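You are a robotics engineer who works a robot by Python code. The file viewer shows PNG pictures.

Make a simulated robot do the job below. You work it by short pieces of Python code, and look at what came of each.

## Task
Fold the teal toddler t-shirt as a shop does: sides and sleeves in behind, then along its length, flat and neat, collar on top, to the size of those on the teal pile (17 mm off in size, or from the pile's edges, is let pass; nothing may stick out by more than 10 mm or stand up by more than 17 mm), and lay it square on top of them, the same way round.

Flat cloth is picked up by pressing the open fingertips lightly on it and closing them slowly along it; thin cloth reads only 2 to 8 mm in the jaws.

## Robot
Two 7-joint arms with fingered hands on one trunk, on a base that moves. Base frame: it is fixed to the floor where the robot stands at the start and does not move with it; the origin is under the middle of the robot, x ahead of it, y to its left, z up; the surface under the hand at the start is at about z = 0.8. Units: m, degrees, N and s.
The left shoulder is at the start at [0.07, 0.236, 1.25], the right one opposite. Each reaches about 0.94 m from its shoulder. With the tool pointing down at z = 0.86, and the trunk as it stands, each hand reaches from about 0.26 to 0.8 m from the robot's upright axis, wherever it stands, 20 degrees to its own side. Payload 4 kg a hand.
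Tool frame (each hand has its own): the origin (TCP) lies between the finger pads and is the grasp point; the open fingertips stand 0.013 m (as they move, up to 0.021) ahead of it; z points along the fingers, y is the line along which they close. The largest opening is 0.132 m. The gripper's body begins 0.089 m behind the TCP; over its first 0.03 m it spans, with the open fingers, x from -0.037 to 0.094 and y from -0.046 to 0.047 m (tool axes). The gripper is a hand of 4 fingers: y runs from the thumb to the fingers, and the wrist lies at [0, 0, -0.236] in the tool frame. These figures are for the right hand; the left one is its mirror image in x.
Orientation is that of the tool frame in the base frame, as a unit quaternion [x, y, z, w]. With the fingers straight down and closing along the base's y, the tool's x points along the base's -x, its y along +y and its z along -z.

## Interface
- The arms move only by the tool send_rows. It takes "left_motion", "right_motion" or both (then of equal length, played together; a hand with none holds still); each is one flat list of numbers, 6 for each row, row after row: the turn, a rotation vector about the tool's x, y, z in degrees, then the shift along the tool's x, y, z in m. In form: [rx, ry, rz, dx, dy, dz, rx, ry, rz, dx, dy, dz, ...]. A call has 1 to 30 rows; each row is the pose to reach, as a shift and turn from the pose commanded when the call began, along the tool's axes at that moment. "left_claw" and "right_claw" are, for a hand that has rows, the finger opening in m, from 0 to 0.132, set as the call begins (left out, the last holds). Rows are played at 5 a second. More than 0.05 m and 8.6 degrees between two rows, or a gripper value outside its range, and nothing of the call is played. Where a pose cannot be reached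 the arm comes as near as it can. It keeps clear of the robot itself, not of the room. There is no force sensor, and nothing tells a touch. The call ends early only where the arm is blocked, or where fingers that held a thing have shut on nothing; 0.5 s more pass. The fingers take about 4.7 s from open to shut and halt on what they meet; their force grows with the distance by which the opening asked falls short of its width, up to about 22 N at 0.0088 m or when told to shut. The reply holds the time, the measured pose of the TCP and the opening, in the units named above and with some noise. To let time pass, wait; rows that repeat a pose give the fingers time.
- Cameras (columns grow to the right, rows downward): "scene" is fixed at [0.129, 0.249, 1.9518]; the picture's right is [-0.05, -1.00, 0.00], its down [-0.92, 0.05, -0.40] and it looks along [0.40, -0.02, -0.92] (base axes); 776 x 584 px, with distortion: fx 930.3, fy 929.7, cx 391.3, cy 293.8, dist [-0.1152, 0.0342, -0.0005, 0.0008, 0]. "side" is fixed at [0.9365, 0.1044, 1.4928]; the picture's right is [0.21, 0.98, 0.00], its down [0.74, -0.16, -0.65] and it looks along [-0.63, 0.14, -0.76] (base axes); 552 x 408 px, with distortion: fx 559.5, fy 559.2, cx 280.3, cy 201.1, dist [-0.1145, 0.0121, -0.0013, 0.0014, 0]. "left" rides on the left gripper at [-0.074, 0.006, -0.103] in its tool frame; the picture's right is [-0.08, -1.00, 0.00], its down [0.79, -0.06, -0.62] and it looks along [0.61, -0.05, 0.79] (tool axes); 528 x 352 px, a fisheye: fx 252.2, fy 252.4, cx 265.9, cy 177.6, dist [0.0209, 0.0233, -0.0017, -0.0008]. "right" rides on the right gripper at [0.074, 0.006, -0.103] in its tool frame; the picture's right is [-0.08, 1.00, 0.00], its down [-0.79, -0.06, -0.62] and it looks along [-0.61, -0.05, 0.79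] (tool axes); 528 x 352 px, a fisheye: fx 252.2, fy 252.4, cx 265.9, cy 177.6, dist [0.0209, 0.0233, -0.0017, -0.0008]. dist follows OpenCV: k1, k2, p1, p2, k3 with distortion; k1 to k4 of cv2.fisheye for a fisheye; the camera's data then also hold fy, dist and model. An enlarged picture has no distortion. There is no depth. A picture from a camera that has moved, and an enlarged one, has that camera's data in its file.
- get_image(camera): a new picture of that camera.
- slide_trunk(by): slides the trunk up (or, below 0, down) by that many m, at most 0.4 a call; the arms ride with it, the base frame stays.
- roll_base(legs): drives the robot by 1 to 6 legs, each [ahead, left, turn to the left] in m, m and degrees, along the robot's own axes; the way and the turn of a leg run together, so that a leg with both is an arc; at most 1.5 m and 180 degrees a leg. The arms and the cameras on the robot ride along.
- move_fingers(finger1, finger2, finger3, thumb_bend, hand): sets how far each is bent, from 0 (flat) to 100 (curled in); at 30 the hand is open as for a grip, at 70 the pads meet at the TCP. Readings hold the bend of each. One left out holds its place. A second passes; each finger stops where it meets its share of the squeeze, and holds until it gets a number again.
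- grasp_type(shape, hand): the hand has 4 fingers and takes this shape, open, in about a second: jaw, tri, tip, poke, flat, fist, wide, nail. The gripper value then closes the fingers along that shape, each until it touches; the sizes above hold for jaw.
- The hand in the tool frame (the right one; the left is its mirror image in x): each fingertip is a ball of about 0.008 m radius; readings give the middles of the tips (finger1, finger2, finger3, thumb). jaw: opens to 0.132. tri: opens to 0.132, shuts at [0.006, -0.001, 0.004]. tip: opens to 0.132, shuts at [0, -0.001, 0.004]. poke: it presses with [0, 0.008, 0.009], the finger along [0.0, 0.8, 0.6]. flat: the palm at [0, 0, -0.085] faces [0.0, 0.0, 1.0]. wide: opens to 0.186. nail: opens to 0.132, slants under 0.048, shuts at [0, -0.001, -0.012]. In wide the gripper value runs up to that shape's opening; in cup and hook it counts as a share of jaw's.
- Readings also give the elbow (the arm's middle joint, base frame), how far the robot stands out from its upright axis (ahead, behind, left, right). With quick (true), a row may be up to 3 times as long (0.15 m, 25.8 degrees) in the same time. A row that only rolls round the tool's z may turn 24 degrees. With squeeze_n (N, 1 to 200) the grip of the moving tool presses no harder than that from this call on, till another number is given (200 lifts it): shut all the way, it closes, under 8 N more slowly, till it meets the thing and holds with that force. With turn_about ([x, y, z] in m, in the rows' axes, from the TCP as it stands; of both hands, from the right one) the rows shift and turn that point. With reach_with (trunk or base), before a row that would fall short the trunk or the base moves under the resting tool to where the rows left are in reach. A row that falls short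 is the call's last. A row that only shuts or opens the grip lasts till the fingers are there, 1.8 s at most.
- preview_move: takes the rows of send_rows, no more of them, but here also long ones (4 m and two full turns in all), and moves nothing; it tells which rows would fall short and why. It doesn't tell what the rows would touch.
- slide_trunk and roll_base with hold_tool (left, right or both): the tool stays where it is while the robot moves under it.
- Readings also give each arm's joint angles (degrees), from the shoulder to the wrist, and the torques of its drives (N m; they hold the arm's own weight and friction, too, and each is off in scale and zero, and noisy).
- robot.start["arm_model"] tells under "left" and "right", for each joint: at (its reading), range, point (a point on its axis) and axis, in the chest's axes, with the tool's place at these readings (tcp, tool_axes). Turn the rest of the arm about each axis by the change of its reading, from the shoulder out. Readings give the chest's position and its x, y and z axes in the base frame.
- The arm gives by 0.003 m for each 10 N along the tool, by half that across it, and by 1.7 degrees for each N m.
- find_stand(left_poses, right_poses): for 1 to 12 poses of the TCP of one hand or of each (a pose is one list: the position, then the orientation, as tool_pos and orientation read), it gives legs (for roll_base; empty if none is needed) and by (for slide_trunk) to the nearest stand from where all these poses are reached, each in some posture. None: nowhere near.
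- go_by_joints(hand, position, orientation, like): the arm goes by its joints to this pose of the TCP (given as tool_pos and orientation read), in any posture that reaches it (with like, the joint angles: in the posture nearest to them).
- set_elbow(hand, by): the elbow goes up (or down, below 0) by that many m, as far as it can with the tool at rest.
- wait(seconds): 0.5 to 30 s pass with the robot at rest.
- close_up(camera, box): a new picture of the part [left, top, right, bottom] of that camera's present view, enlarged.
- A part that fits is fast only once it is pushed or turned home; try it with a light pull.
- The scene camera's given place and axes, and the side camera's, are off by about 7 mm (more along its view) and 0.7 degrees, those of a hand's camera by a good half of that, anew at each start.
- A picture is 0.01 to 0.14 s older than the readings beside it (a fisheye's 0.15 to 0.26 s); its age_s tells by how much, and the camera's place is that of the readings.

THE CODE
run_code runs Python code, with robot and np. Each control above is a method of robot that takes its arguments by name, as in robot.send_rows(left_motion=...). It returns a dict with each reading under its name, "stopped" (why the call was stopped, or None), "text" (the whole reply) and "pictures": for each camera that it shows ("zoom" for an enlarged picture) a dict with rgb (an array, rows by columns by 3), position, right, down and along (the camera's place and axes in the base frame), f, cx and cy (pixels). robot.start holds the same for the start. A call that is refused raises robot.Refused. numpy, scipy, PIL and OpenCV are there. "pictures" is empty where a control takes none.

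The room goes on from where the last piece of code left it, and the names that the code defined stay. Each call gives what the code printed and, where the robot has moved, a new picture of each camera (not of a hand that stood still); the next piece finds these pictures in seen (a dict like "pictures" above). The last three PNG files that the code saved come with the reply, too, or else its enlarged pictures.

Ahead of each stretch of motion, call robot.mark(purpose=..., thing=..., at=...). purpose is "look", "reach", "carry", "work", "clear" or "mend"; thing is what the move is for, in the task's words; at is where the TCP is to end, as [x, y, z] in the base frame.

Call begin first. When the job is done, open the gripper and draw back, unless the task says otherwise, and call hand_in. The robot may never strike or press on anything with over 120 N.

Request:
begin()

```text
The code runs in /workdir/runs/start0.
time_s: 0.0
left_tool_pos: [0.4102, 0.4253, 1.0737]
left_orientation: [0.004, 1.0, -0.001, 0.0]
left_opening: 0.1318
left_shape: jaw
left_bend: [30.0, 30.0, 30.0, 30.0]
left_fingertips: [[-0.0228, 0.0737, 0.0051], [0.0006, 0.0741, 0.0042], [0.0234, 0.0732, 0.0043], [0.0001, -0.0756, 0.0039]]
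left_joint angles: [-9.8, 124.5, 11.9, 119.9, -71.3, 28.8, -139.0]
left_joint torques: [7.14, 14.41, 5.71, -4.29, 0.09, -0.07, -0.08]
left_elbow: [0.1348, 0.518, 1.444]
right_tool_pos: [0.5327, 0.0316, 1.1012]
right_orientation: [0.001, 1.0, 0.002, 0.002]
right_opening: 0.1318
right_shape: jaw
right_bend: [30.0, 30.0, 30.0, 30.0]
right_fingertips: [[0.0227, 0.0738, 0.0053], [0.0, 0.074, 0.0051], [-0.0225, 0.0738, 0.0053], [0.0009, -0.0752, 0.0045]]
right_joint angles: [126.8, 1.2, -114.0, 83.3, -71.2, 38.8, 81.0]
right_joint torques: [18.64, 5.33, 6.35, -4.26, 0.35, 0.09, -0.01]
right_elbow: [0.3562, -0.2139, 1.4481]
trunk travel left (down, up): [-0.729, 0.211]
robot x, y, heading: [0.0019, 0.0008, -0.1]
stands out: [0.58, 0.29, 0.61, 0.3]
chest position: [0.0039, 0.0021, 1.2496]
chest axes: [[1.0, 0.0, -0.0031], [0.0, 1.0, -0.0018], [0.0031, 0.0018, 1.0]]
at 0 s; pictures: scene, right, left, side
```

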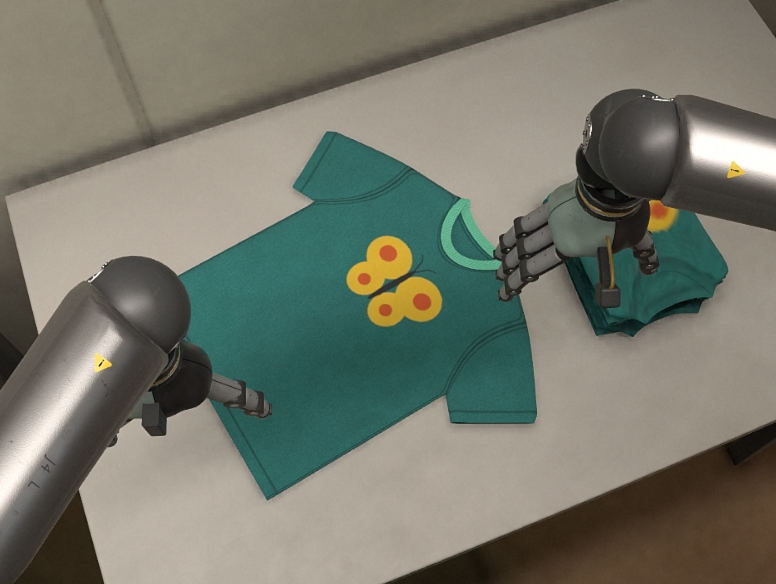

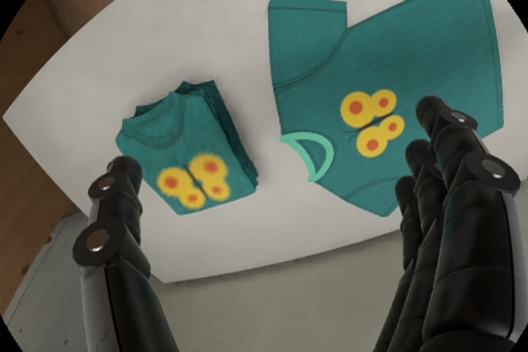

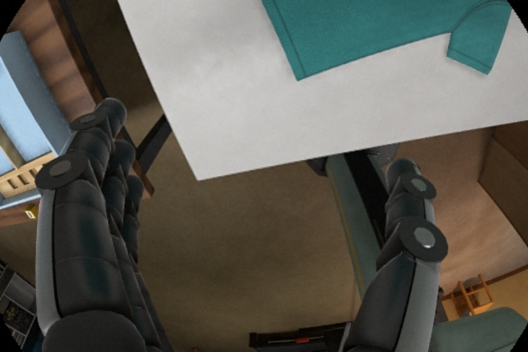

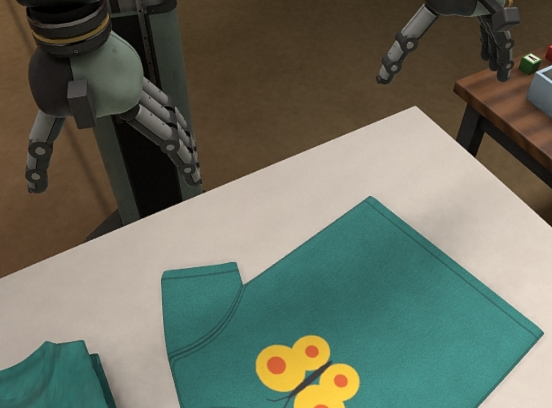

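```python
import os, json
print(os.getcwd(), os.listdir('.'))
s=robot.start
print(s.keys())
for k,v in s['pictures'].items():
    print(k,{a:(b if a!='rgb' else b.shape) for a,b in v.items()})
print(s['arm_model'])
print(s['text'])
r=robot.close_up(camera='scene',box=[520,160,776,352])
r2=robot.close_up(camera='right',box=[90,60,290,230])
```

```text
/workdir/runs/start0 ['now.json', '.link', '.new', '.mark', '.shown', 'printed.txt', 'pics']
dict_keys(['stopped', 'text', 'time_s', 'left_tool_pos', 'left_orientation', 'left_opening', 'left_shape', 'left_bend', 'left_fingertips', 'left_joint angles', 'left_joint torques', 'left_elbow', 'right_tool_pos', 'right_orientation', 'right_opening', 'right_shape', 'right_bend', 'right_fingertips', 'right_joint angles', 'right_joint torques', 'right_elbow', 'trunk travel left (down, up)', 'robot x, y, heading', 'stands out', 'chest position', 'chest axes', 'pictures', 'arm_model'])
scene {'position': array([0.129 , 0.249 , 1.9518]), 'right': array([-0.0522, -0.9986,  0.    ]), 'down': array([-0.9152,  0.0479, -0.4001]), 'along': array([ 0.3996, -0.0209, -0.9165]), 'f': 930.3, 'cx': 391.3, 'cy': 293.8, 'fy': 929.7, 'dist': array([-0.1152,  0.0342, -0.0005,  0.0008,  0.    ]), 'model': 'radial', 'age_s': 0.057, 'rgb': (584, 776, 3)}
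right {'position': array([0.459 , 0.037 , 1.2046]), 'right': array([0.079 , 0.9969, 0.0064]), 'down': array([ 0.7826, -0.066 ,  0.6191]), 'along': array([ 0.6176, -0.0439, -0.7853]), 'f': 252.2, 'cx': 265.9, 'cy': 177.6, 'fy': 252.4, 'dist': array([ 0.0209,  0.0233, -0.0017, -0.0008]), 'model': 'fisheye', 'age_s': 0.243, 'rgb': (352, 528, 3)}
left {'position': array([0.4844, 0.4311, 1.1775]), 'right': array([ 0.0687, -0.9976,  0.0019]), 'down': array([-0.7851, -0.0528,  0.6171]), 'along': array([-0.6156, -0.0439, -0.7869]), 'f': 252.2, 'cx': 265.9, 'cy': 177.6, 'fy': 252.4, 'dist': array([ 0.0209,  0.0233, -0.0017, -0.0008]), 'model': 'fisheye', 'age_s': 0.168, 'rgb': (352, 528, 3)}
side {'position': array([0.9365, 0.1044, 1.4928]), 'right': array([0.2094, 0.9778, 0.    ]), 'down': array([ 0.744 , -0.1594, -0.6489]), 'along': array([-0.6345,  0.1359, -0.7609]), 'f': 559.5, 'cx': 280.3, 'cy': 201.1, 'fy': 559.2, 'dist': array([-0.1145,  0.0121, -0.0013,  0.0014,  0.    ]), 'model': 'radial', 'age_s': 0.053, 'rgb': (408, 552, 3)}
{'left': {'at': [-9.82, 124.47, 11.91, 119.93, -71.3, 28.8, -138.96], 'range': [[-66.0, 170.0], [-23.0, 147.0], [-147.0, 147.0], [2.0, 144.0], [-84.0, 84.0], [-115.0, 115.0], [-172.0, 172.0]], 'point': [[0.0661, 0.16, 0.0008], [0.0661, 0.2333, 0.0009], [0.076, 0.3191, 0.0592], [0.1302, 0.5156, 0.1954], [0.3762, 0.3927, 0.1333], [0.4018, 0.4211, 0.0647], [0.4022, 0.4212, 0.0097]], 'axis': [[0.0, -1.0, -0.0018], [0.9859, 0.0003, -0.1675], [-0.0948, -0.8234, -0.5595], [0.0683, 0.5553, -0.8288], [-0.5776, -0.6554, -0.4866], [-0.7486, 0.663, -0.0043], [-0.0069, -0.0013, 1.0]], 'slides': [False, False, False, False, False, False, False], 'tcp': [0.4034, 0.4215, -0.1716], 'tool_axes': [[-0.9999, 0.0085, -0.0069], [0.0085, 1.0, 0.0014], [0.0069, 0.0013, -1.0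]]}, 'right': {'at': [126.82, 1.21, -113.96, 83.27, -71.23, 38.82, 80.98], 'range': [[-66.0, 170.0], [-23.0, 147.0], [-147.0, 147.0], [2.0, 144.0], [-84.0, 84.0], [-115.0, 115.0], [-172.0, 172.0]], 'point': [[0.0661, -0.1645, 0.0002], [0.0661, -0.2378, 0.0001], [0.1493, -0.2401, 0.0628], [0.3516, -0.2168, 0.1993], [0.4741, 0.0328, 0.1524], [0.5233, 0.0256, 0.0917], [0.5239, 0.0261, 0.0367]], 'axis': [[0.0, -1.0, -0.0018], [0.6018, 0.0014, -0.7987], [0.7985, -0.0223, 0.6016], [-0.5431, 0.4046, 0.7358], [0.7625, -0.1293, 0.6339], [0.1582, 0.9873, 0.0111], [0.0107, 0.0096, -0.9999]], 'slides': [False, False, False, False, False, False, False], 'tcp': [0.5259, 0.0278, -0.1446], 'tool_axes': [[-0.9999, 0.0015, -0.0107], [0.0014, 1.0, 0.0096], [0.0107, 0.0096, -0.9999]]}}
time_s: 0.0
left_tool_pos: [0.4102, 0.4253, 1.0737]
left_orientation: [0.004, 1.0, -0.001, 0.0]
left_opening: 0.1318
left_shape: jaw
left_bend: [30.0, 30.0, 30.0, 30.0]
left_fingertips: [[-0.0228, 0.0737, 0.0051], [0.0006, 0.0741, 0.0042], [0.0234, 0.0732, 0.0043], [0.0001, -0.0756, 0.0039]]
left_joint angles: [-9.8, 124.5, 11.9, 119.9, -71.3, 28.8, -139.0]
left_joint torques: [7.14, 14.41, 5.71, -4.29, 0.09, -0.07, -0.08]
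left_elbow: [0.1348, 0.518, 1.444]
right_tool_pos: [0.5327, 0.0316, 1.1012]
right_orientation: [0.001, 1.0, 0.002, 0.002]
right_opening: 0.1318
right_shape: jaw
right_bend: [30.0, 30.0, 30.0, 30.0]
right_fingertips: [[0.0227, 0.0738, 0.0053], [0.0, 0.074, 0.0051], [-0.0225, 0.0738, 0.0053], [0.0009, -0.0752, 0.0045]]
right_joint angles: [126.8, 1.2, -114.0, 83.3, -71.2, 38.8, 81.0]
right_joint torques: [18.64, 5.33, 6.35, -4.26, 0.35, 0.09, -0.01]
right_elbow: [0.3562, -0.2139, 1.4481]
trunk travel left (down, up): [-0.729, 0.211]
robot x, y, heading: [0.0019, 0.0008, -0.1]
stands out: [0.58, 0.29, 0.61, 0.3]
chest position: [0.0039, 0.0021, 1.2496]
chest axes: [[1.0, 0.0, -0.0031], [0.0, 1.0, -0.0018], [0.0031, 0.0018, 1.0]]
at 0 s; pictures: 002_zoom.png, 003_zoom.png
```

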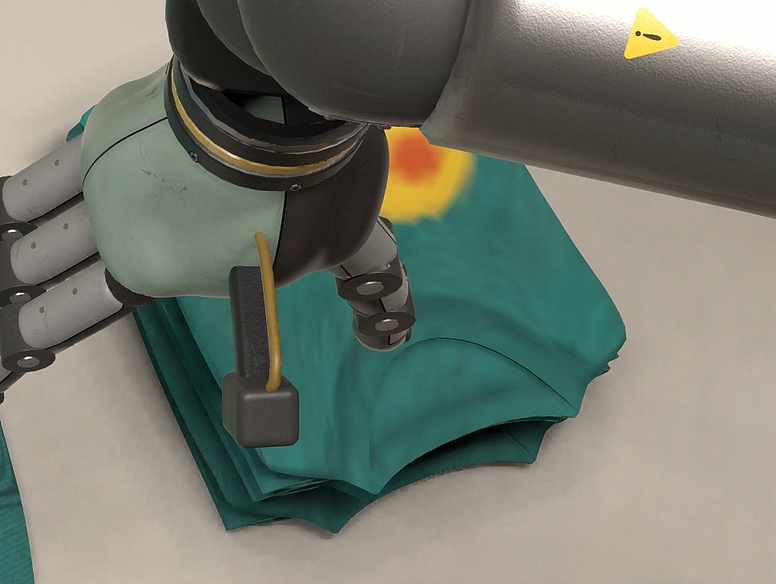

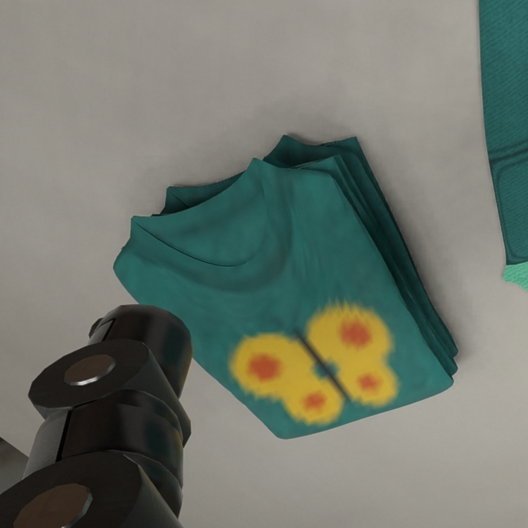

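```python
import cv2
from PIL import Image, ImageDraw
from scipy.spatial.transform import Rotation as Rot
np.set_printoptions(precision=4,suppress=True,linewidth=160)
def proj(c,P):
    P=np.asarray(P,float); d=P-c['position']
    X=d@c['right'];Y=d@c['down'];Z=d@c['along']
    m=c.get('model'); fy=c.get('fy',c['f'])
    if m=='fisheye':
        r=np.hypot(X,Y); th=np.arctan2(r,Z); k=c['dist']
        td=th*(1+k[0]*th**2+k[1]*th**4+k[2]*th**6+k[3]*th**8)
        s=td/np.maximum(r,1e-9); x=X*s;y=Y*s
    else:
        x=X/Z;y=Y/Z
        if c.get('dist') is not None and m=='radial':
            k1,k2,p1,p2,k3=c['dist']; r2=x*x+y*y; g=1+k1*r2+k2*r2*r2+k3*r2**3
            x,y=x*g+2*p1*x*y+p2*(r2+2*x*x), y*g+p1*(r2+2*y*y)+2*p2*x*y
    return np.stack([c['cx']+c['f']*x,c['cy']+fy*y],-1)
def ray(c,uv):
    fy=c.get('fy',c['f']); K=np.array([[c['f'],0,c['cx']],[0,fy,c['cy']],[0,0,1.]])
    p=np.array(uv,float).reshape(-1,1,2); m=c.get('model')
    if m=='fisheye': q=cv2.fisheye.undistortPoints(p,K,np.array(c['dist'],float))
    elif m=='radial': q=cv2.undistortPointsIter(p,K,np.array(c['dist'],float),None,None,(3,100,1e-10))
    else: q=cv2.undistortPoints(p,K,None)
    q=q.reshape(-1,2)
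    d=q[:,:1]*c['right']+q[:,1:]*c['down']+c['along']
    return d/np.linalg.norm(d,axis=1,keepdims=True)
def onz(c,uv,z=0.8):
    d=ray(c,uv); t=(z-c['position'][2])/d[:,2]
    return c['position']+d*t[:,None]
def tri(obs):
    A=np.zeros((3,3));b=np.zeros(3)
    for c,uv in obs:
        d=ray(c,uv)[0];M=np.eye(3)-np.outer(d,d);A+=M;b+=M@c['position']
    p=np.linalg.solve(A,b)
    return p,[np.round(proj(c,p)-np.array(uv),1) for c,uv in obs]
def ortho(c,x0=0.2,x1=1.0,y0=-0.35,y1=0.8,z=0.8,res=0.001,grid=0.05,name=None):
    xs=np.arange(x1,x0,-res);ys=np.arange(y1,y0,-res)
    X,Y=np.meshgrid(xs,ys,indexing='ij');P=np.stack([X,Y,np.full_like(X,z)],-1)
    uv=proj(c,P).astype(np.float32)
    im=cv2.remap(np.ascontiguousarray(c['rgb']),uv[...,0],uv[...,1],cv2.INTER_CUBIC)
    if grid:
        ov=im.copy()
        for x in np.arange(np.ceil(x0/grid)*grid,x1,grid):
            r=int(round((x1-x)/res));cv2.line(ov,(0,r),(im.shape[1],r),(255,255,255),1)
        for y in np.arange(np.ceil(y0/grid)*grid,y1,grid):
            q=int(round((y1-y)/res));cv2.line(ov,(q,0),(q,im.shape[0]),(255,255,255),1)
        im=cv2.addWeighted(im,0.75,ov,0.25,0)
        for x in np.arange(np.ceil(x0/grid)*grid,x1,grid):
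            cv2.putText(im,'%.2f'%x,(2,int((x1-x)/res)-2),0,0.38,(255,0,0),1)
        for y in np.arange(np.ceil(y0/grid)*grid,y1,grid):
            cv2.putText(im,'%.2f'%y,(int((y1-y)/res)+2,12),0,0.38,(255,0,0),1)
    if name: Image.fromarray(im).save(name)
    return im
P0=s['pictures']
ortho(P0['scene'],name='o_scene.png');ortho(P0['right'],name='o_right.png');ortho(P0['side'],name='o_side.png')
print({a:(b if a!='rgb' else b.shape) for a,b in r['pictures']['zoom'].items()})
```

```text
{'position': array([0.129 , 0.249 , 1.9518]), 'right': array([-0.0522, -0.9986,  0.    ]), 'down': array([-0.9152,  0.0479, -0.4001]), 'along': array([ 0.3996, -0.0209, -0.9165]), 'f': 2737.0, 'cx': -379.6, 'cy': 405.1, 'age_s': 0.057, 'rgb': (584, 776, 3)}
at 0 s; pictures: o_scene.png, o_right.png, o_side.png
```

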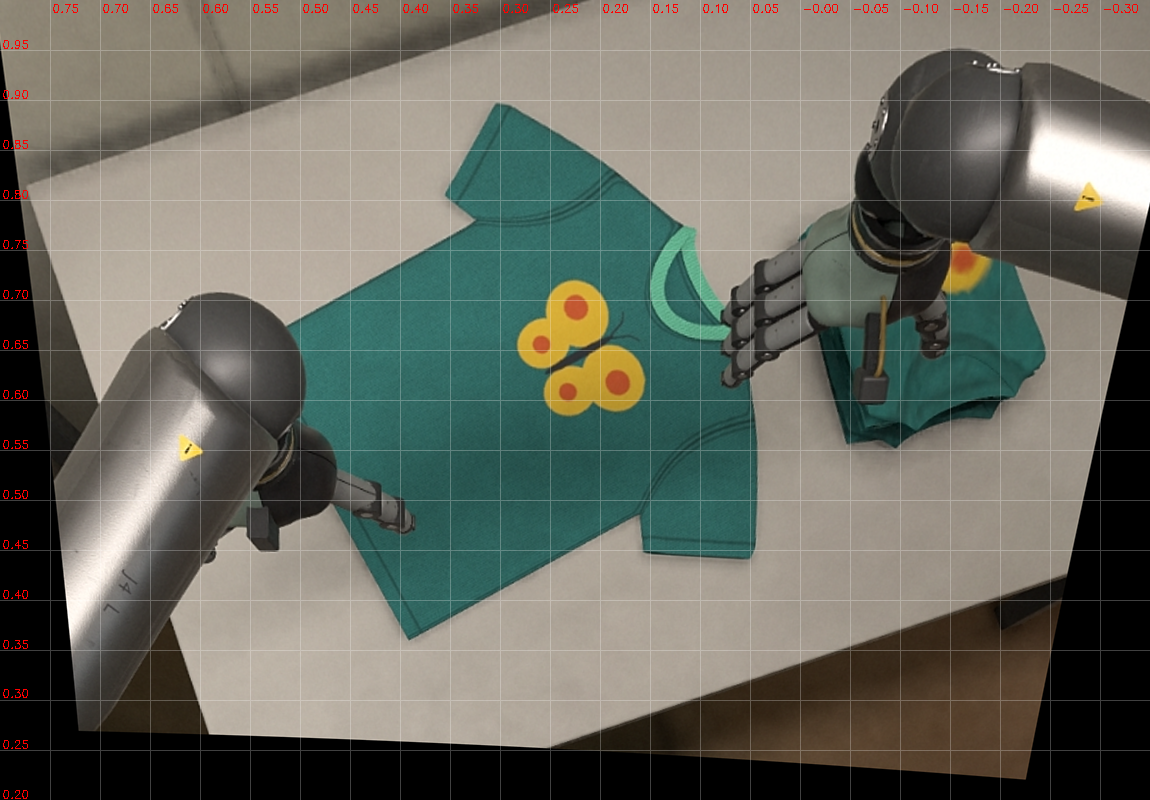

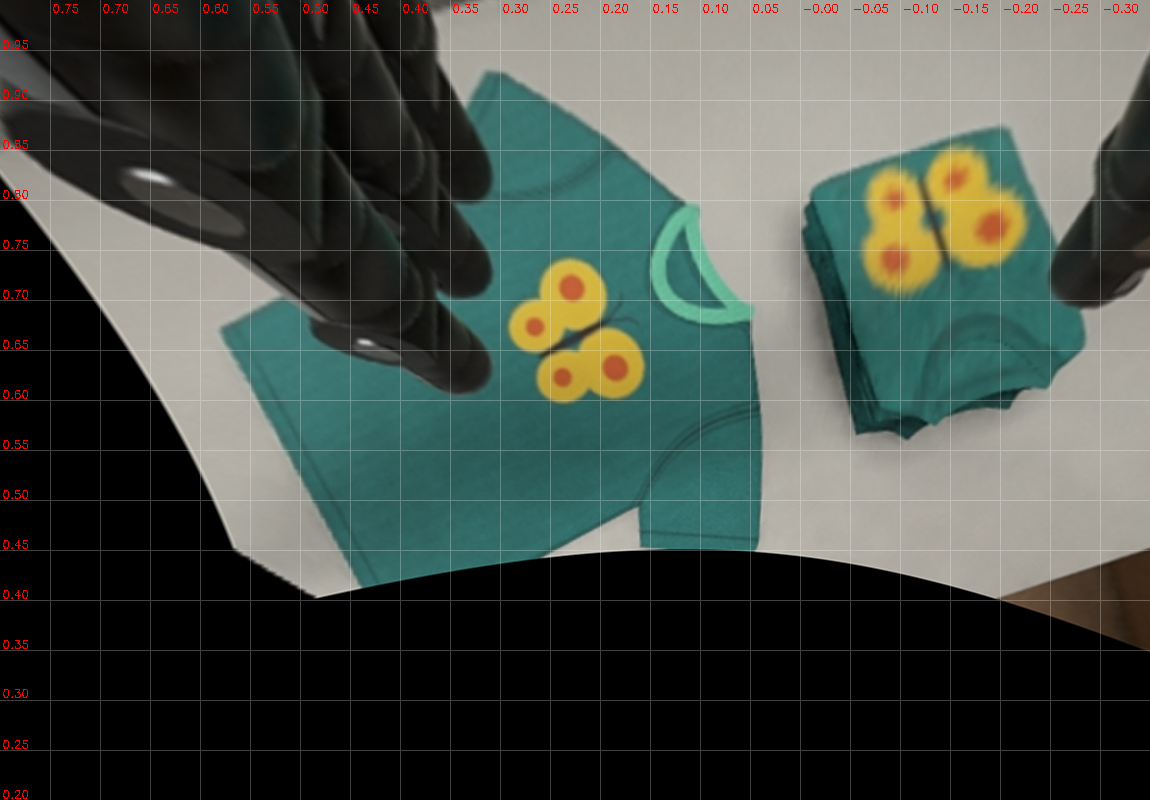

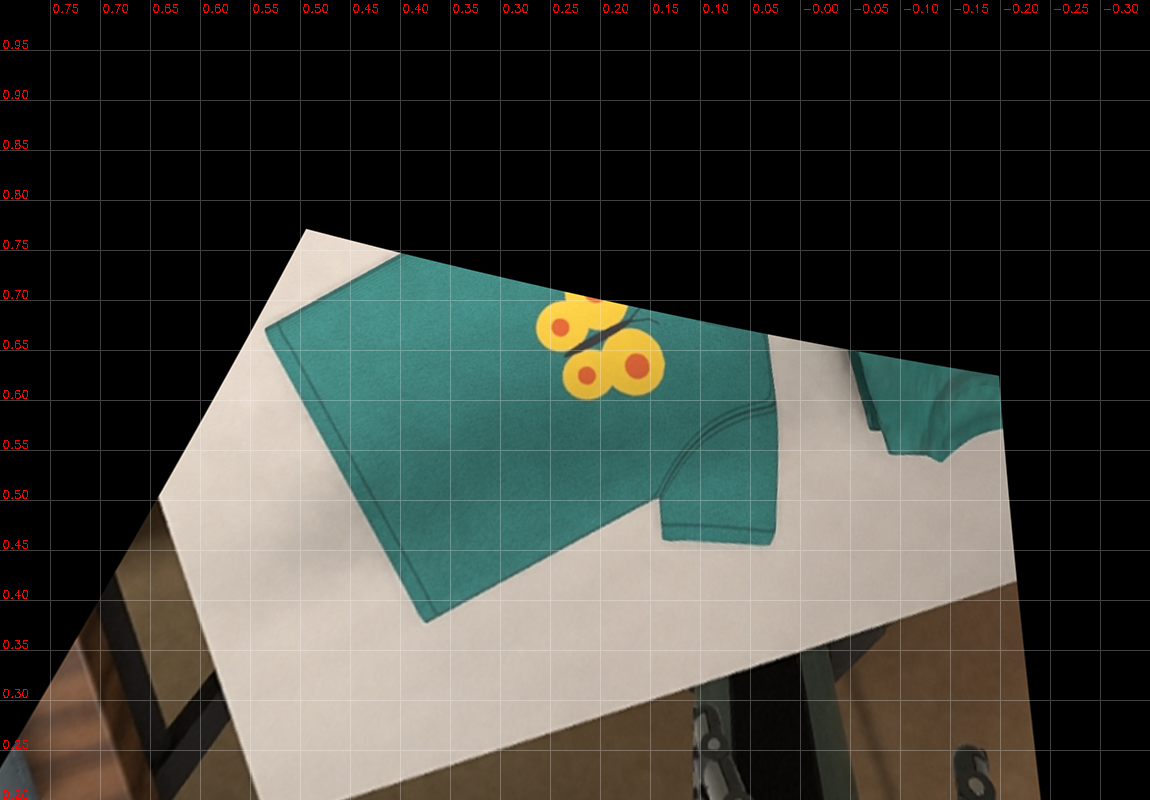

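```python
Z={}
def zoom(cam,box,key=None):
    z=robot.close_up(camera=cam,box=box)['pictures']['zoom']
    if key: Z[key]=z
    return z
a=zoom('scene',[400,160,560,280],'sc_collar')
b=zoom('side',[0,300,144,408],'si_pile')
c=zoom('side',[140,230,300,350],'si_sleeve')
```

```text
at 0 s; pictures: 004_zoom.png, 005_zoom.png, 006_zoom.png
```

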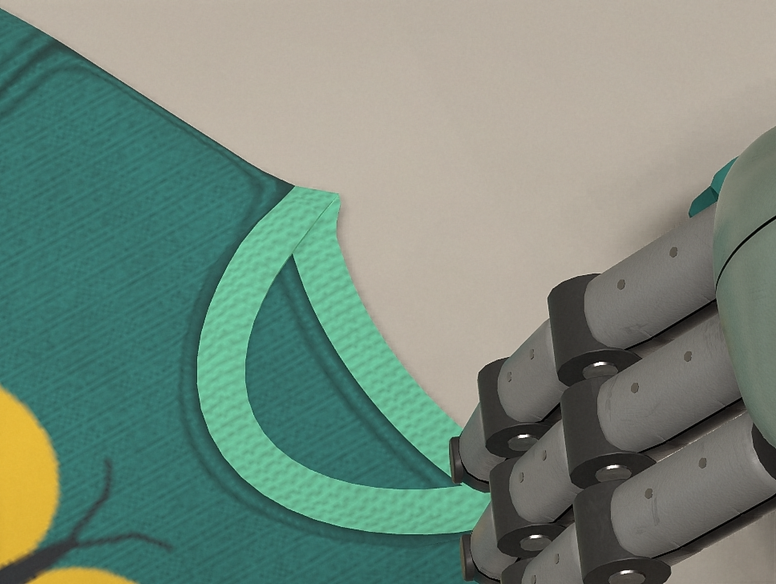

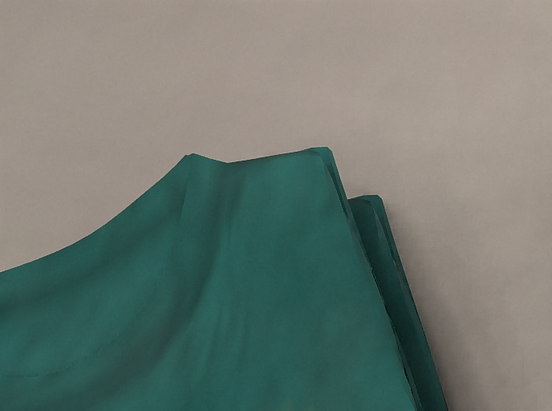

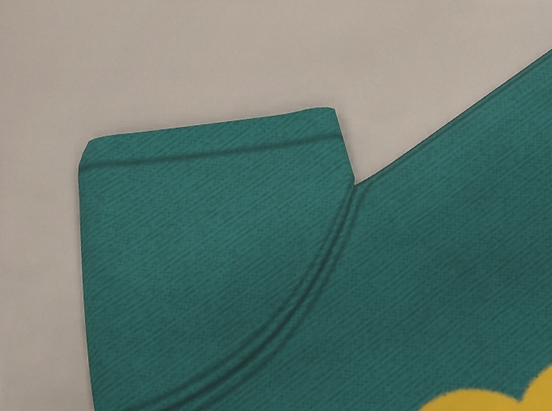

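```python
a=zoom('side',[340,170,552,350],'si_hem')
b=zoom('right',[255,100,375,220],'r_collar')
c=zoom('left',[250,0,528,120],'l_hem')
```

```text
at 0 s; pictures: 007_zoom.png, 008_zoom.png, 009_zoom.png
```

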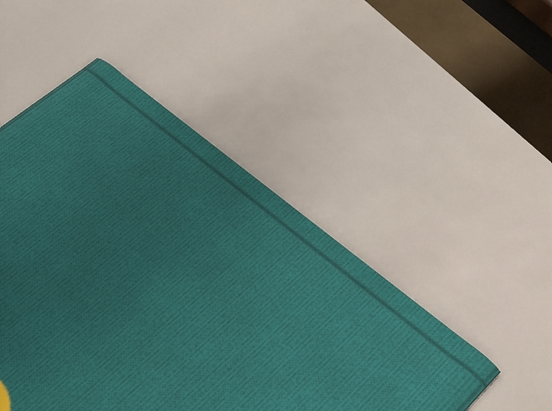

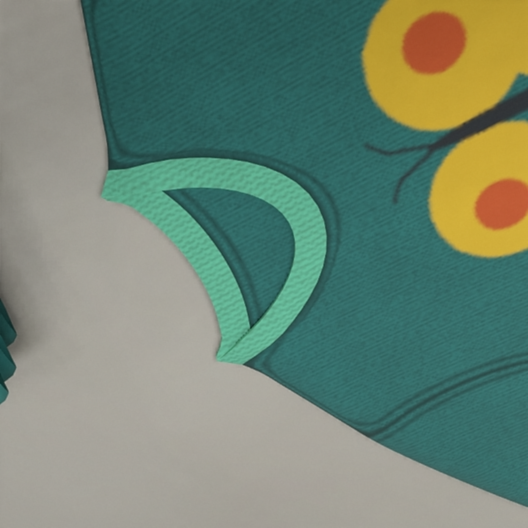

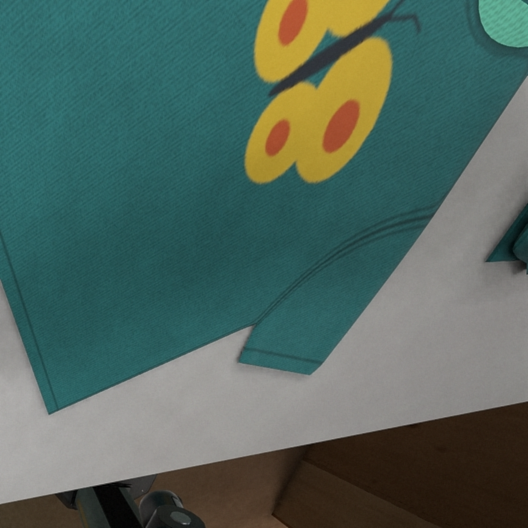

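```python
def spots(c,minA=15):
    im=c['rgb'].astype(float);R,G,B=im[...,0],im[...,1],im[...,2]
    m=((R>1.6*G)&(R>110)&(R>2*B)).astype(np.uint8)
    n,l,st,ce=cv2.connectedComponentsWithStats(m)
    return [(np.round(ce[i],1),int(st[i,4]),np.round(onz(c,ce[i],0.8)[0][:2],4)) for i in range(1,n) if st[i,4]>minA]
zoom('scene',[330,220,460,340],'sc_bf');zoom('side',[240,320,370,408],'si_bf');zoom('right',[325,75,420,170],'r_bf')
for k in ['sc_bf','si_bf','r_bf','l_hem']:
    print(k);[print('  ',x) for x in spots(Z[k])]
zoom('scene',[240,340,560,510],'sc_near');zoom('scene',[270,110,480,230],'sc_far');zoom('right',[250,0,528,230],'r_all')
for k in ['sc_near','sc_far','r_all']: Image.fromarray(Z[k]['rgb']).save(k+'.png')
```

```text
sc_bf
   (array([354.4, 162. ]), 5195, array([0.6923, 0.224 ]))
   (array([238.1, 286.3]), 2793, array([0.6553, 0.2585]))
   (array([518.4, 397.7]), 5683, array([0.6173, 0.1823]))
   (array([340.6, 437.7]), 2978, array([0.6079, 0.2321]))
si_bf
   (array([303.6, 148.8]), 2342, array([0.6255, 0.2139]))
   (array([154.4, 208.2]), 4779, array([0.635 , 0.1635]))
   (array([426. , 275.8]), 2575, array([0.6735, 0.2403]))
   (array([344.1, 397.2]), 1920, array([0.704 , 0.2063]))
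r_bf
   (array([296.3, 190. ]), 1790, array([0.6239, 0.2391]))
   (array([152.8, 224.4]), 3289, array([0.6333, 0.1861]))
   (array([335.3, 305.2]), 1424, array([0.6744, 0.2668]))
   (array([225.5, 393.4]), 2335, array([0.7133, 0.2298]))
l_hem
   (array([292.3,  20.7]), 840, array([0.6826, 0.2313]))
   (array([340.7, 126. ]), 1114, array([0.6423, 0.1526]))
   (array([277.1, 137.5]), 537, array([0.6328, 0.2048]))
at 0 s; pictures: sc_near.png, sc_far.png, r_all.png
```

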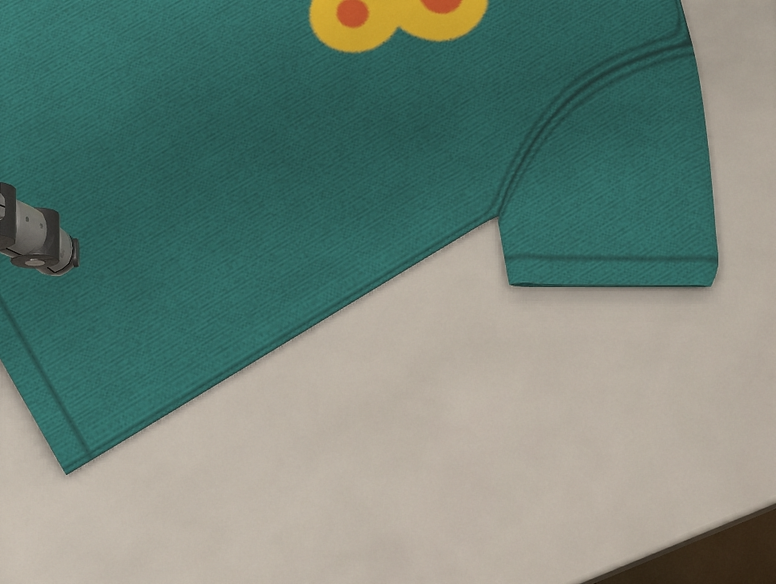

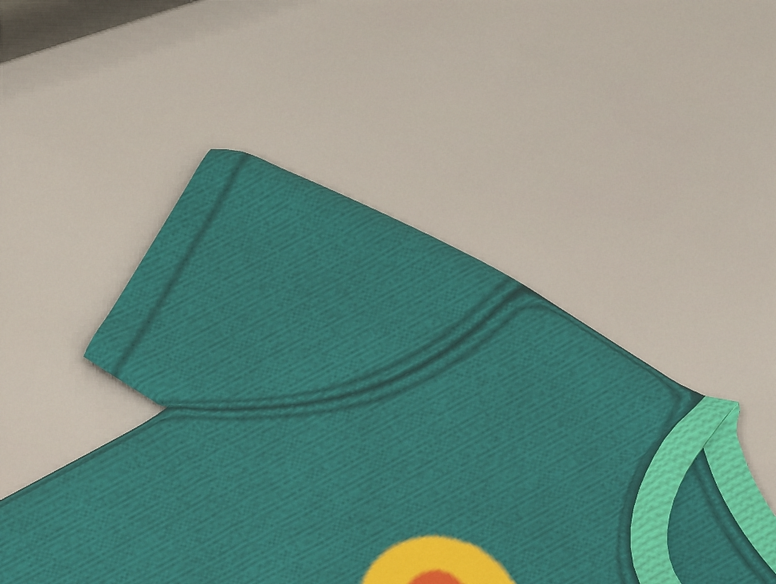

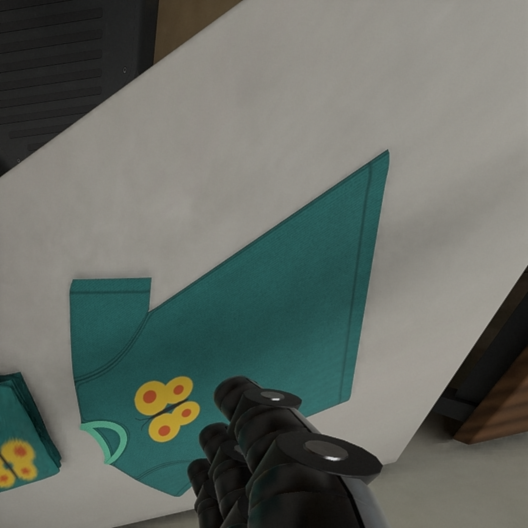

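```python
def tips(st,h):
    R=Rot.from_quat(st[h+'_orientation']);return np.array(st[h+'_tool_pos'])+R.apply(np.array(st[h+'_fingertips']))
def overlay(c,pts,name=None,col=(255,0,0),im=None,rad=None):
    im=c['rgb'].copy() if im is None else im
    for p in pts:
        uv=proj(c,p); d=(np.array(p)-c['position'])@c['along']
        cv2.circle(im,(int(uv[0]*16),int(uv[1]*16)),int(16*(c['f']*rad/d if rad else 2)),col,1,cv2.LINE_AA,4)
    if name: Image.fromarray(im).save(name)
    return im
T=np.vstack([tips(s,'left'),tips(s,'right')]);print(T)
zoom('side',[10,80,220,220],'si_rh');zoom('side',[360,0,530,125],'si_lh');zoom('scene',[480,200,680,320],'sc_rh');zoom('scene',[90,370,290,470],'sc_lh')
ims=[overlay(Z[k],T,rad=0.008) for k in ['si_rh','si_lh','sc_rh','sc_lh']]
Image.fromarray(np.hstack([cv2.copyMakeBorder(i,0,420-i.shape[0],0,0,0) for i in ims[:2]])).save('a.png')
Image.fromarray(ims[2]).save('b.png');Image.fromarray(ims[3]).save('c.png')
print([i.shape for i in ims])
```

```text
[[ 0.4336  0.4988  1.0685]
 [ 0.4102  0.4994  1.0694]
 [ 0.3874  0.4987  1.0693]
 [ 0.4095  0.3497  1.07  ]
 [ 0.5102  0.1055  1.0961]
 [ 0.5329  0.1056  1.0964]
 [ 0.5554  0.1054  1.0963]
 [ 0.5317 -0.0436  1.0964]]
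[(411, 552, 3), (411, 552, 3), (584, 776, 3), (584, 776, 3)]
at 0 s; pictures: a.png, b.png, c.png
```

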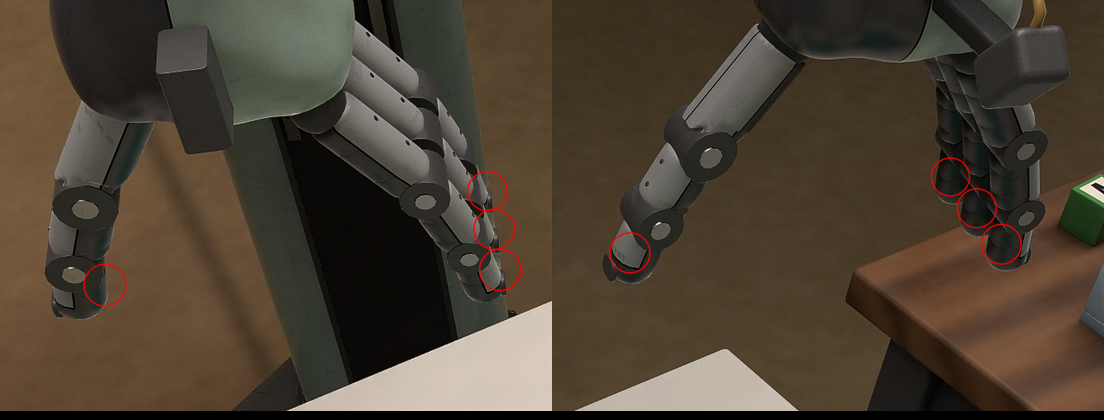

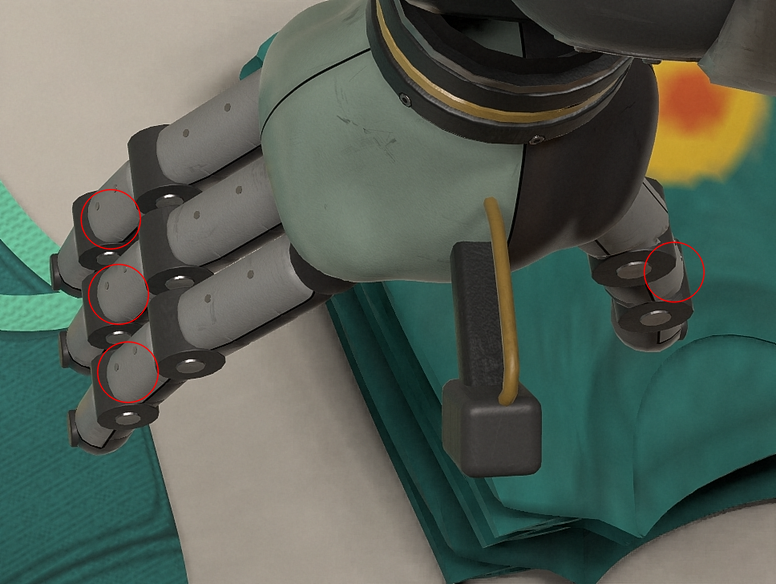

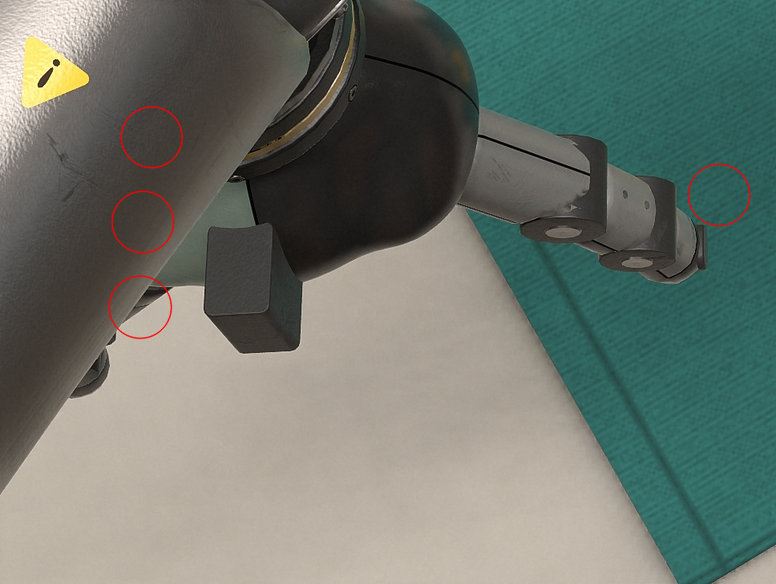

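```python
from scipy.optimize import least_squares
def camname(k): return {'sc':'scene','si':'side','r':'right','l':'left'}[k.split('_')[0]]
Z['sc_0']=P0['scene'];Z['si_0']=P0['side'];Z['r_0']=P0['right'];Z['l_0']=P0['left']
obs={
'bfFU':[('sc_bf',(354.4,162)),('r_bf',(225.5,393.4))],
'bfFL':[('sc_bf',(238.1,286.3)),('si_bf',(426,275.8)),('r_bf',(335.3,305.2))],
'bfNU':[('sc_bf',(518.4,397.7)),('si_bf',(154.4,208.2)),('r_bf',(152.8,224.4)),('l_hem',(340.7,126))],
'bfNL':[('sc_bf',(340.6,437.7)),('si_bf',(303.6,148.8)),('r_bf',(296.3,190)),('l_hem',(277.1,137.5))],
'hemN':[('sc_near',(66,474)),('si_hem',(100,58)),('l_hem',(50,414)),('r_all',(388,150))],
'hemF':[('si_hem',(500,372)),('r_all',(349,401))],
'pitN':[('sc_near',(499,215)),('si_sleeve',(355,185)),('l_hem',(254,324)),('r_all',(150,311))],
'slNl':[('sc_near',(510,286)),('si_sleeve',(334,108)),('l_hem',(238,362)),('r_all',(151,278))],
'slNt':[('sc_near',(712,287)),('si_sleeve',(90,139)),('l_hem',(311,375)),('r_all',(72,280))],
'colF':[('sc_collar',(339,194)),('r_collar',(217,358))],
'colFi':[('sc_collar',(293,255)),('r_collar',(250,328))],
'tabNL':[('si_0',(415,106)),('l_0',(198,180))],
'tabFL':[('sc_0',(6,197)),('r_all',(397,461))],
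}
anch=[('si_rh',(83,299),T[7]),('si_rh',(485,283),T[6]),('si_lh',(80,263),T[3]),('si_lh',(453,251),T[0]),('si_lh',(428,217),T[1]),('si_lh',(401,186),T[2]),
('sc_rh',(102,426),T[4]),('sc_rh',(92,347),T[5]),('sc_rh',(83,268),T[6]),('sc_rh',(644,323),T[7]),('sc_lh',(673,254),T[3]),('sc_lh',(80,368),T[2])]
cams=['scene','side','right','left']
def adj(c,p):
    c=dict(c);R=Rot.from_rotvec(p[3:6]);c['position']=c['position']+p[:3]
    for k in('right','down','along'):c[k]=R.apply(c[k])
    return c
names=list(obs)
def res(x,verbose=False):
    cp={n:x[6*i:6*i+6] for i,n in enumerate(cams)};zt=x[24];out=[]
    off={'r':x[25:28],'l':x[28:31]}
    for i,n in enumerate(names):
        P=np.array([*x[31+2*i:33+2*i],zt+(0 if n.startswith('tab') else 0.003)])
        for k,uv in obs[n]:
            c=adj(Z[k],cp[camname(k)]);d=np.linalg.norm(P-c['position'])
            e=(proj(c,P)-uv)/c['f']*d
            sg=0.0005 if n.startswith('bf') else (0.003 if n.startswith('tab') else 0.0013)
            out+=list(e/sg)
            if verbose:print(n,k,np.round(e*1000,1))
    for k,uv,P in anch:
        P=P+off[k[3]]
        c=adj(Z[k],cp[camname(k)]);d=np.linalg.norm(P-c['position']);e=(proj(c,P)-uv)/c['f']*d;out+=list(e/0.0015)
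        if verbose:print('tip',k,np.round(e*1000,1))
    for n in cams:
        if n in('scene','side'): out+=list(cp[n][:3]/0.006)+list(cp[n][3:]/np.radians(0.6))
        else: out+=list((cp[n][:3]-off[n[0]])/0.003)+list(cp[n][3:]/np.radians(0.45))
    out+=list(x[25:31]/0.0025)+[(zt-0.8)/0.01]
    return np.array(out)
x0=np.r_[np.zeros(24),0.8,np.zeros(6),np.concatenate([onz(Z[obs[n][0][0]],obs[n][0][1])[0][:2] for n in names])]
sol=least_squares(res,x0,x_scale=0.001);x=sol.x;res(x,True)
CP={n:x[6*i:6*i+6] for i,n in enumerate(cams)}
for n in cams:print(n,CP[n][:3],np.degrees(CP[n][3:]))
cov=np.linalg.inv(sol.jac.T@sol.jac)
print('zt',x[24],np.sqrt(cov[24,24]),'off',x[25:31])
PT={n:x[31+2*i:33+2*i] for i,n in enumerate(names)};print(PT)
```

```text
bfFU sc_bf [ 0.  -0.1]
bfFU r_bf [ 0.  -0.1]
bfFL sc_bf [-0.   0.1]
bfFL si_bf [0.  0.2]
bfFL r_bf [-0.  -0.1]
bfNU sc_bf [ 0. -0.]
bfNU si_bf [-0.1 -0. ]
bfNU r_bf [0.1 0.3]
bfNU l_hem [-0.1  0. ]
bfNL sc_bf [-0.   0.1]
bfNL si_bf [0.1 0. ]
bfNL r_bf [-0.1  0.1]
bfNL l_hem [0. 0.]
hemN sc_near [ 0.2 -0.7]
hemN si_hem [-1.1 -0. ]
hemN l_hem [-0.6  0.2]
hemN r_all [0.3 0.1]
hemF si_hem [ 1.1 -0.4]
hemF r_all [-0.7 -0.7]
pitN sc_near [-1.8  1.1]
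pitN si_sleeve [ 1.5 -2.3]
pitN l_hem [1.8 0.4]
pitN r_all [-0.6  0.8]
slNl sc_near [0.1 0. ]
slNl si_sleeve [-0.   0.2]
slNl l_hem [-0.6 -0.5]
slNl r_all [-0.5 -0.3]
slNt sc_near [ 0.7 -0.1]
slNt si_sleeve [-1.4 -0.3]
slNt l_hem [-0.6 -0.8]
slNt r_all [ 0.8 -0.2]
colF sc_collar [0.4 0.1]
colF r_collar [0.4 0.1]
colFi sc_collar [ 0.4 -0.8]
colFi r_collar [ 0.4 -0.8]
tabNL si_0 [ 2.5 -0.4]
tabNL l_0 [2.5 0.6]
tabFL sc_0 [1.1 0.3]
tabFL r_all [0.6 0.8]
tip si_rh [0.9 0.2]
tip si_rh [-0.3  0.9]
tip si_lh [-0.4 -0.8]
tip si_lh [-0.5  1.2]
tip si_lh [-0.4  0.4]
tip si_lh [-0.3  0.3]
tip sc_rh [-0.2 -0.6]
tip sc_rh [-0.2 -0.3]
tip sc_rh [-0.   0.8]
tip sc_rh [-0.  -0.3]
tip sc_lh [-1.  -0.2]
tip sc_lh [0.9 0.6]
scene [ 0.0029  0.0022 -0.0015] [-0.6532 -0.7234 -0.4809]
side [-0.0024  0.0015 -0.0038] [0.3139 0.4836 0.0187]
right [ 0.006  -0.0038 -0.0075] [-1.0326 -0.0999 -0.1408]
left [-0.0029  0.0001 -0.0024] [0.3227 0.4846 0.437 ]
zt 0.8076393318889882 0.0027874418089988712 off [ 0.0006 -0.0032 -0.0014 -0.0007  0.0026  0.0018]
{'bfFU': array([0.7071, 0.2085]), 'bfFL': array([0.6699, 0.2432]), 'bfNU': array([0.6318, 0.1676]), 'bfNL': array([0.6224, 0.2174]), 'hemN': array([0.3767, 0.377 ]), 'hemF': array([0.6682, 0.536 ]), 'pitN': array([0.4996, 0.1477]), 'slNl': array([0.4612, 0.1433]), 'slNt': array([0.4546, 0.0363]), 'colF': array([0.7855, 0.0873]), 'colFi': array([0.7669, 0.1025]), 'tabNL': array([0.1725, 0.5377]), 'tabFL': array([0.8304, 0.7514])}
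at 0 s; pictures: none, as the robot has not moved
```

```python
ZT=0.806
def C(c,cam): return adj(c,CP[cam])
def CZ(k): return C(Z[k],camname(k))
Z['sc_pile']=r['pictures']['zoom'];Z['r_pile']=r2['pictures']['zoom']
zoom('right',[150,60,290,200],'r_pile2')
pp={'topL corner':[('sc_pile',(252,472)),('si_pile',(328,149)),('r_pile',(335,156))],
 'top collarL':[('sc_pile',(375,494)),('si_pile',(191,154)),('r_pile',(255,158))],
 'top collarR':[('sc_pile',(577,416)),('r_pile',(133,216))],
 'topR corner':[('sc_pile',(625,343)),('r_pile',(114,266))],
 'botL corner':[('sc_pile',(227,530)),('si_pile',(379,196)),('r_pile',(356,138))],
 'bot collarL':[('sc_pile',(336,533)),('r_pile',(286,135))],
 'bot collarR':[('sc_pile',(532,463)),('r_pile',(168,187))],
 'spot':[('sc_pile',(412,155)),('r_pile',(264,368))],
 'farL':[('sc_pile',(85,112)),('r_pile',(452,382))]}
for n,o in pp.items(): print(n,*tri([(CZ(k),uv) for k,uv in o]))
def ortho2(c,o,ang,ur,vr,z,res=0.001,grid=0.05,name=None):
    # picture: 'up' is heading ang, 'right' is ang-90; ur = range of up coordinate, vr = range of right coordinate
    a=np.radians(ang);up=np.array([np.cos(a),np.sin(a),0]);rt=np.array([np.sin(a),-np.cos(a),0])
    U,V=np.meshgrid(np.arange(ur[1],ur[0],-res),np.arange(vr[0],vr[1],res),indexing='ij')
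    P=np.array([o[0],o[1],z])+U[...,None]*up+V[...,None]*rt
    uv=proj(c,P).astype(np.float32)
    im=cv2.remap(np.ascontiguousarray(c['rgb']),uv[...,0],uv[...,1],cv2.INTER_CUBIC)
    if grid:
        ov=im.copy();us=np.arange(np.ceil(ur[0]/grid)*grid,ur[1],grid);vs=np.arange(np.ceil(vr[0]/grid)*grid,vr[1],grid)
        for u in us: q=int(round((ur[1]-u)/res));cv2.line(ov,(0,q),(im.shape[1],q),(255,255,255),1)
        for v in vs: q=int(round((v-vr[0])/res));cv2.line(ov,(q,0),(q,im.shape[0]),(255,255,255),1)
        im=cv2.addWeighted(im,0.78,ov,0.22,0)
        for u in us: cv2.putText(im,'%.2f'%u,(2,int((ur[1]-u)/res)-2),0,0.38,(255,0,0),1)
        for v in vs: cv2.putText(im,'%.2f'%v,(int((v-vr[0])/res)+2,12),0,0.38,(255,0,0),1)
    if name: Image.fromarray(im).save(name)
    return im
hc=(PT['hemN']+PT['hemF'])/2;d=PT['hemF']-PT['hemN'];SA=np.degrees(np.arctan2(d[1],d[0]));print(hc,SA,np.linalg.norm(d))
ortho2(C(P0['scene'],'scene'),hc,SA,(-0.35,0.42),(-0.25,0.8),ZT+0.003,name='a.png')
ortho2(C(P0['right'],'right'),hc,SA,(-0.35,0.42),(-0.25,0.8),ZT+0.003,name='b.png')
```

```text
topL corner [ 0.5727 -0.0653  0.857 ] [array([ 7.6, 10.4]), array([ 4.5, -2.1]), array([3.8, 8.7])]
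top collarL [ 0.5645 -0.1152  0.8568] [array([ 1.4, -0.2]), array([-4.2, -0.5]), array([ 3.4, -0.1])]
top collarR [ 0.5912 -0.2048  0.8691] [array([-0.1, -0.3]), array([-0. , -0.1])]
topR corner [ 0.622  -0.23    0.8762] [array([-0.3, -1.1]), array([-0.2, -0.6])]
botL corner [ 0.5697 -0.0612  0.8101] [array([ 1.3, -0.8]), array([-1.3,  0.3]), array([ 1.5, -0.6])]
bot collarL [ 0.5609 -0.106   0.8221] [array([ 0.9, -0.7]), array([ 0.6, -0.4])]
bot collarR [ 0.5855 -0.1954  0.8333] [array([ 0.3, -1.7]), array([ 0.1, -1. ])]
spot [ 0.7165 -0.153   0.8806] [array([2.7, 1.9]), array([1.8, 1. ])]
farL [ 0.761  -0.0132  0.8571] [array([-0.9,  0.4]), array([-0.4,  0.3])]
[0.5225 0.4565] 28.610367972519903 0.33199507948714796
at 0 s; pictures: a.png, b.png
```

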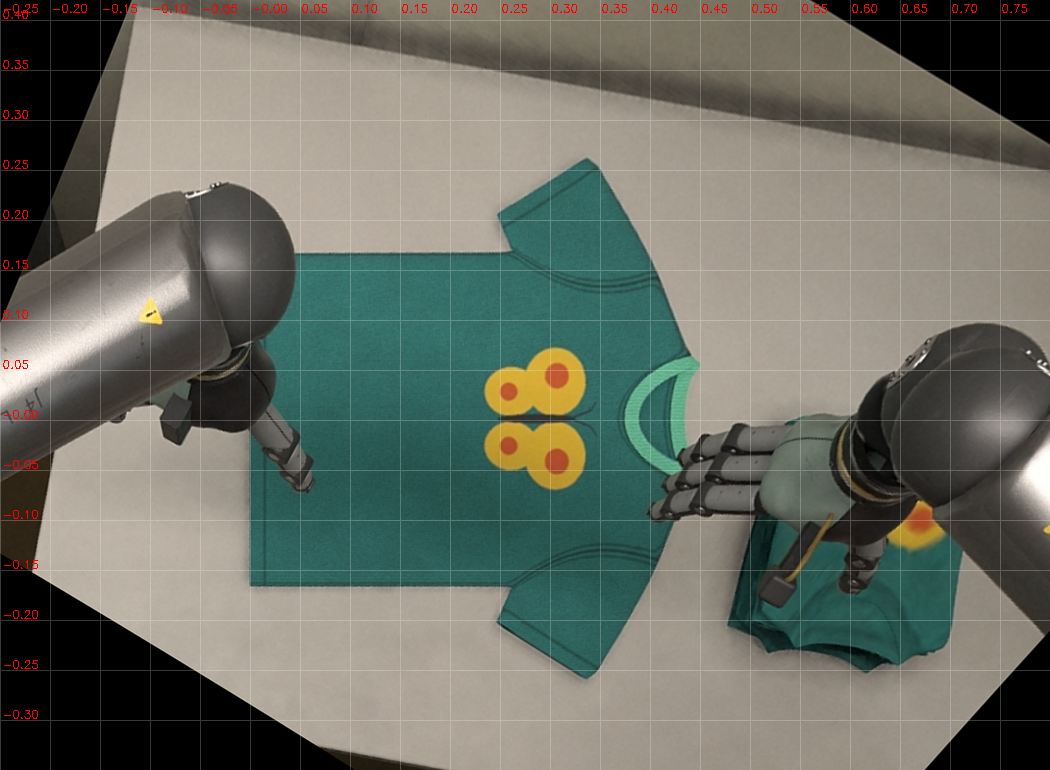

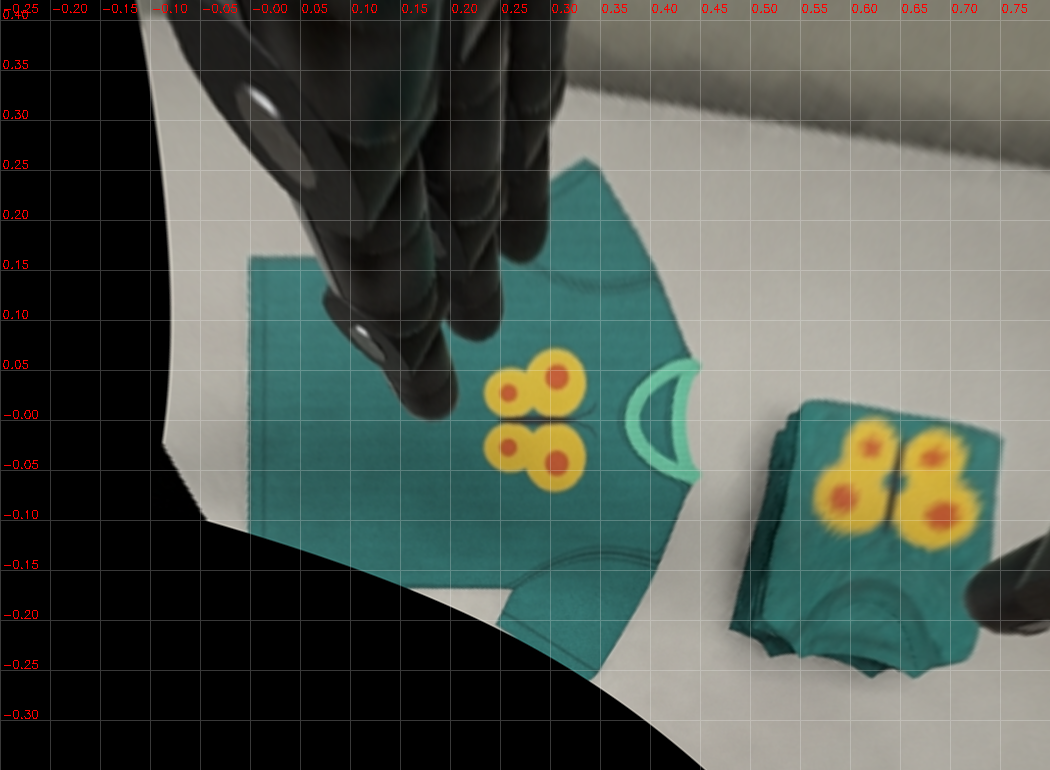

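```python
pc=np.array([0.68,-0.12])
ims=[ortho2(CZ(k),pc,17,(-0.15,0.15),(-0.15,0.15),0.868,res=0.0005,grid=0.02) for k in ['r_pile','sc_pile']]
Image.fromarray(np.hstack(ims)).save('a.png')
z=zoom('right',[110,70,270,220],'r_pile3');Image.fromarray(cv2.resize((255*(z['rgb']/255.)**0.6).astype(np.uint8),None,fx=2,fy=2,interpolation=cv2.INTER_CUBIC)).save('b.png')
z=zoom('scene',[560,240,690,345],'sc_pile3');Image.fromarray((255*(z['rgb']/255.)**0.55).astype(np.uint8)).save('c.png')
```

```text
at 0 s; pictures: a.png, b.png, c.png
```

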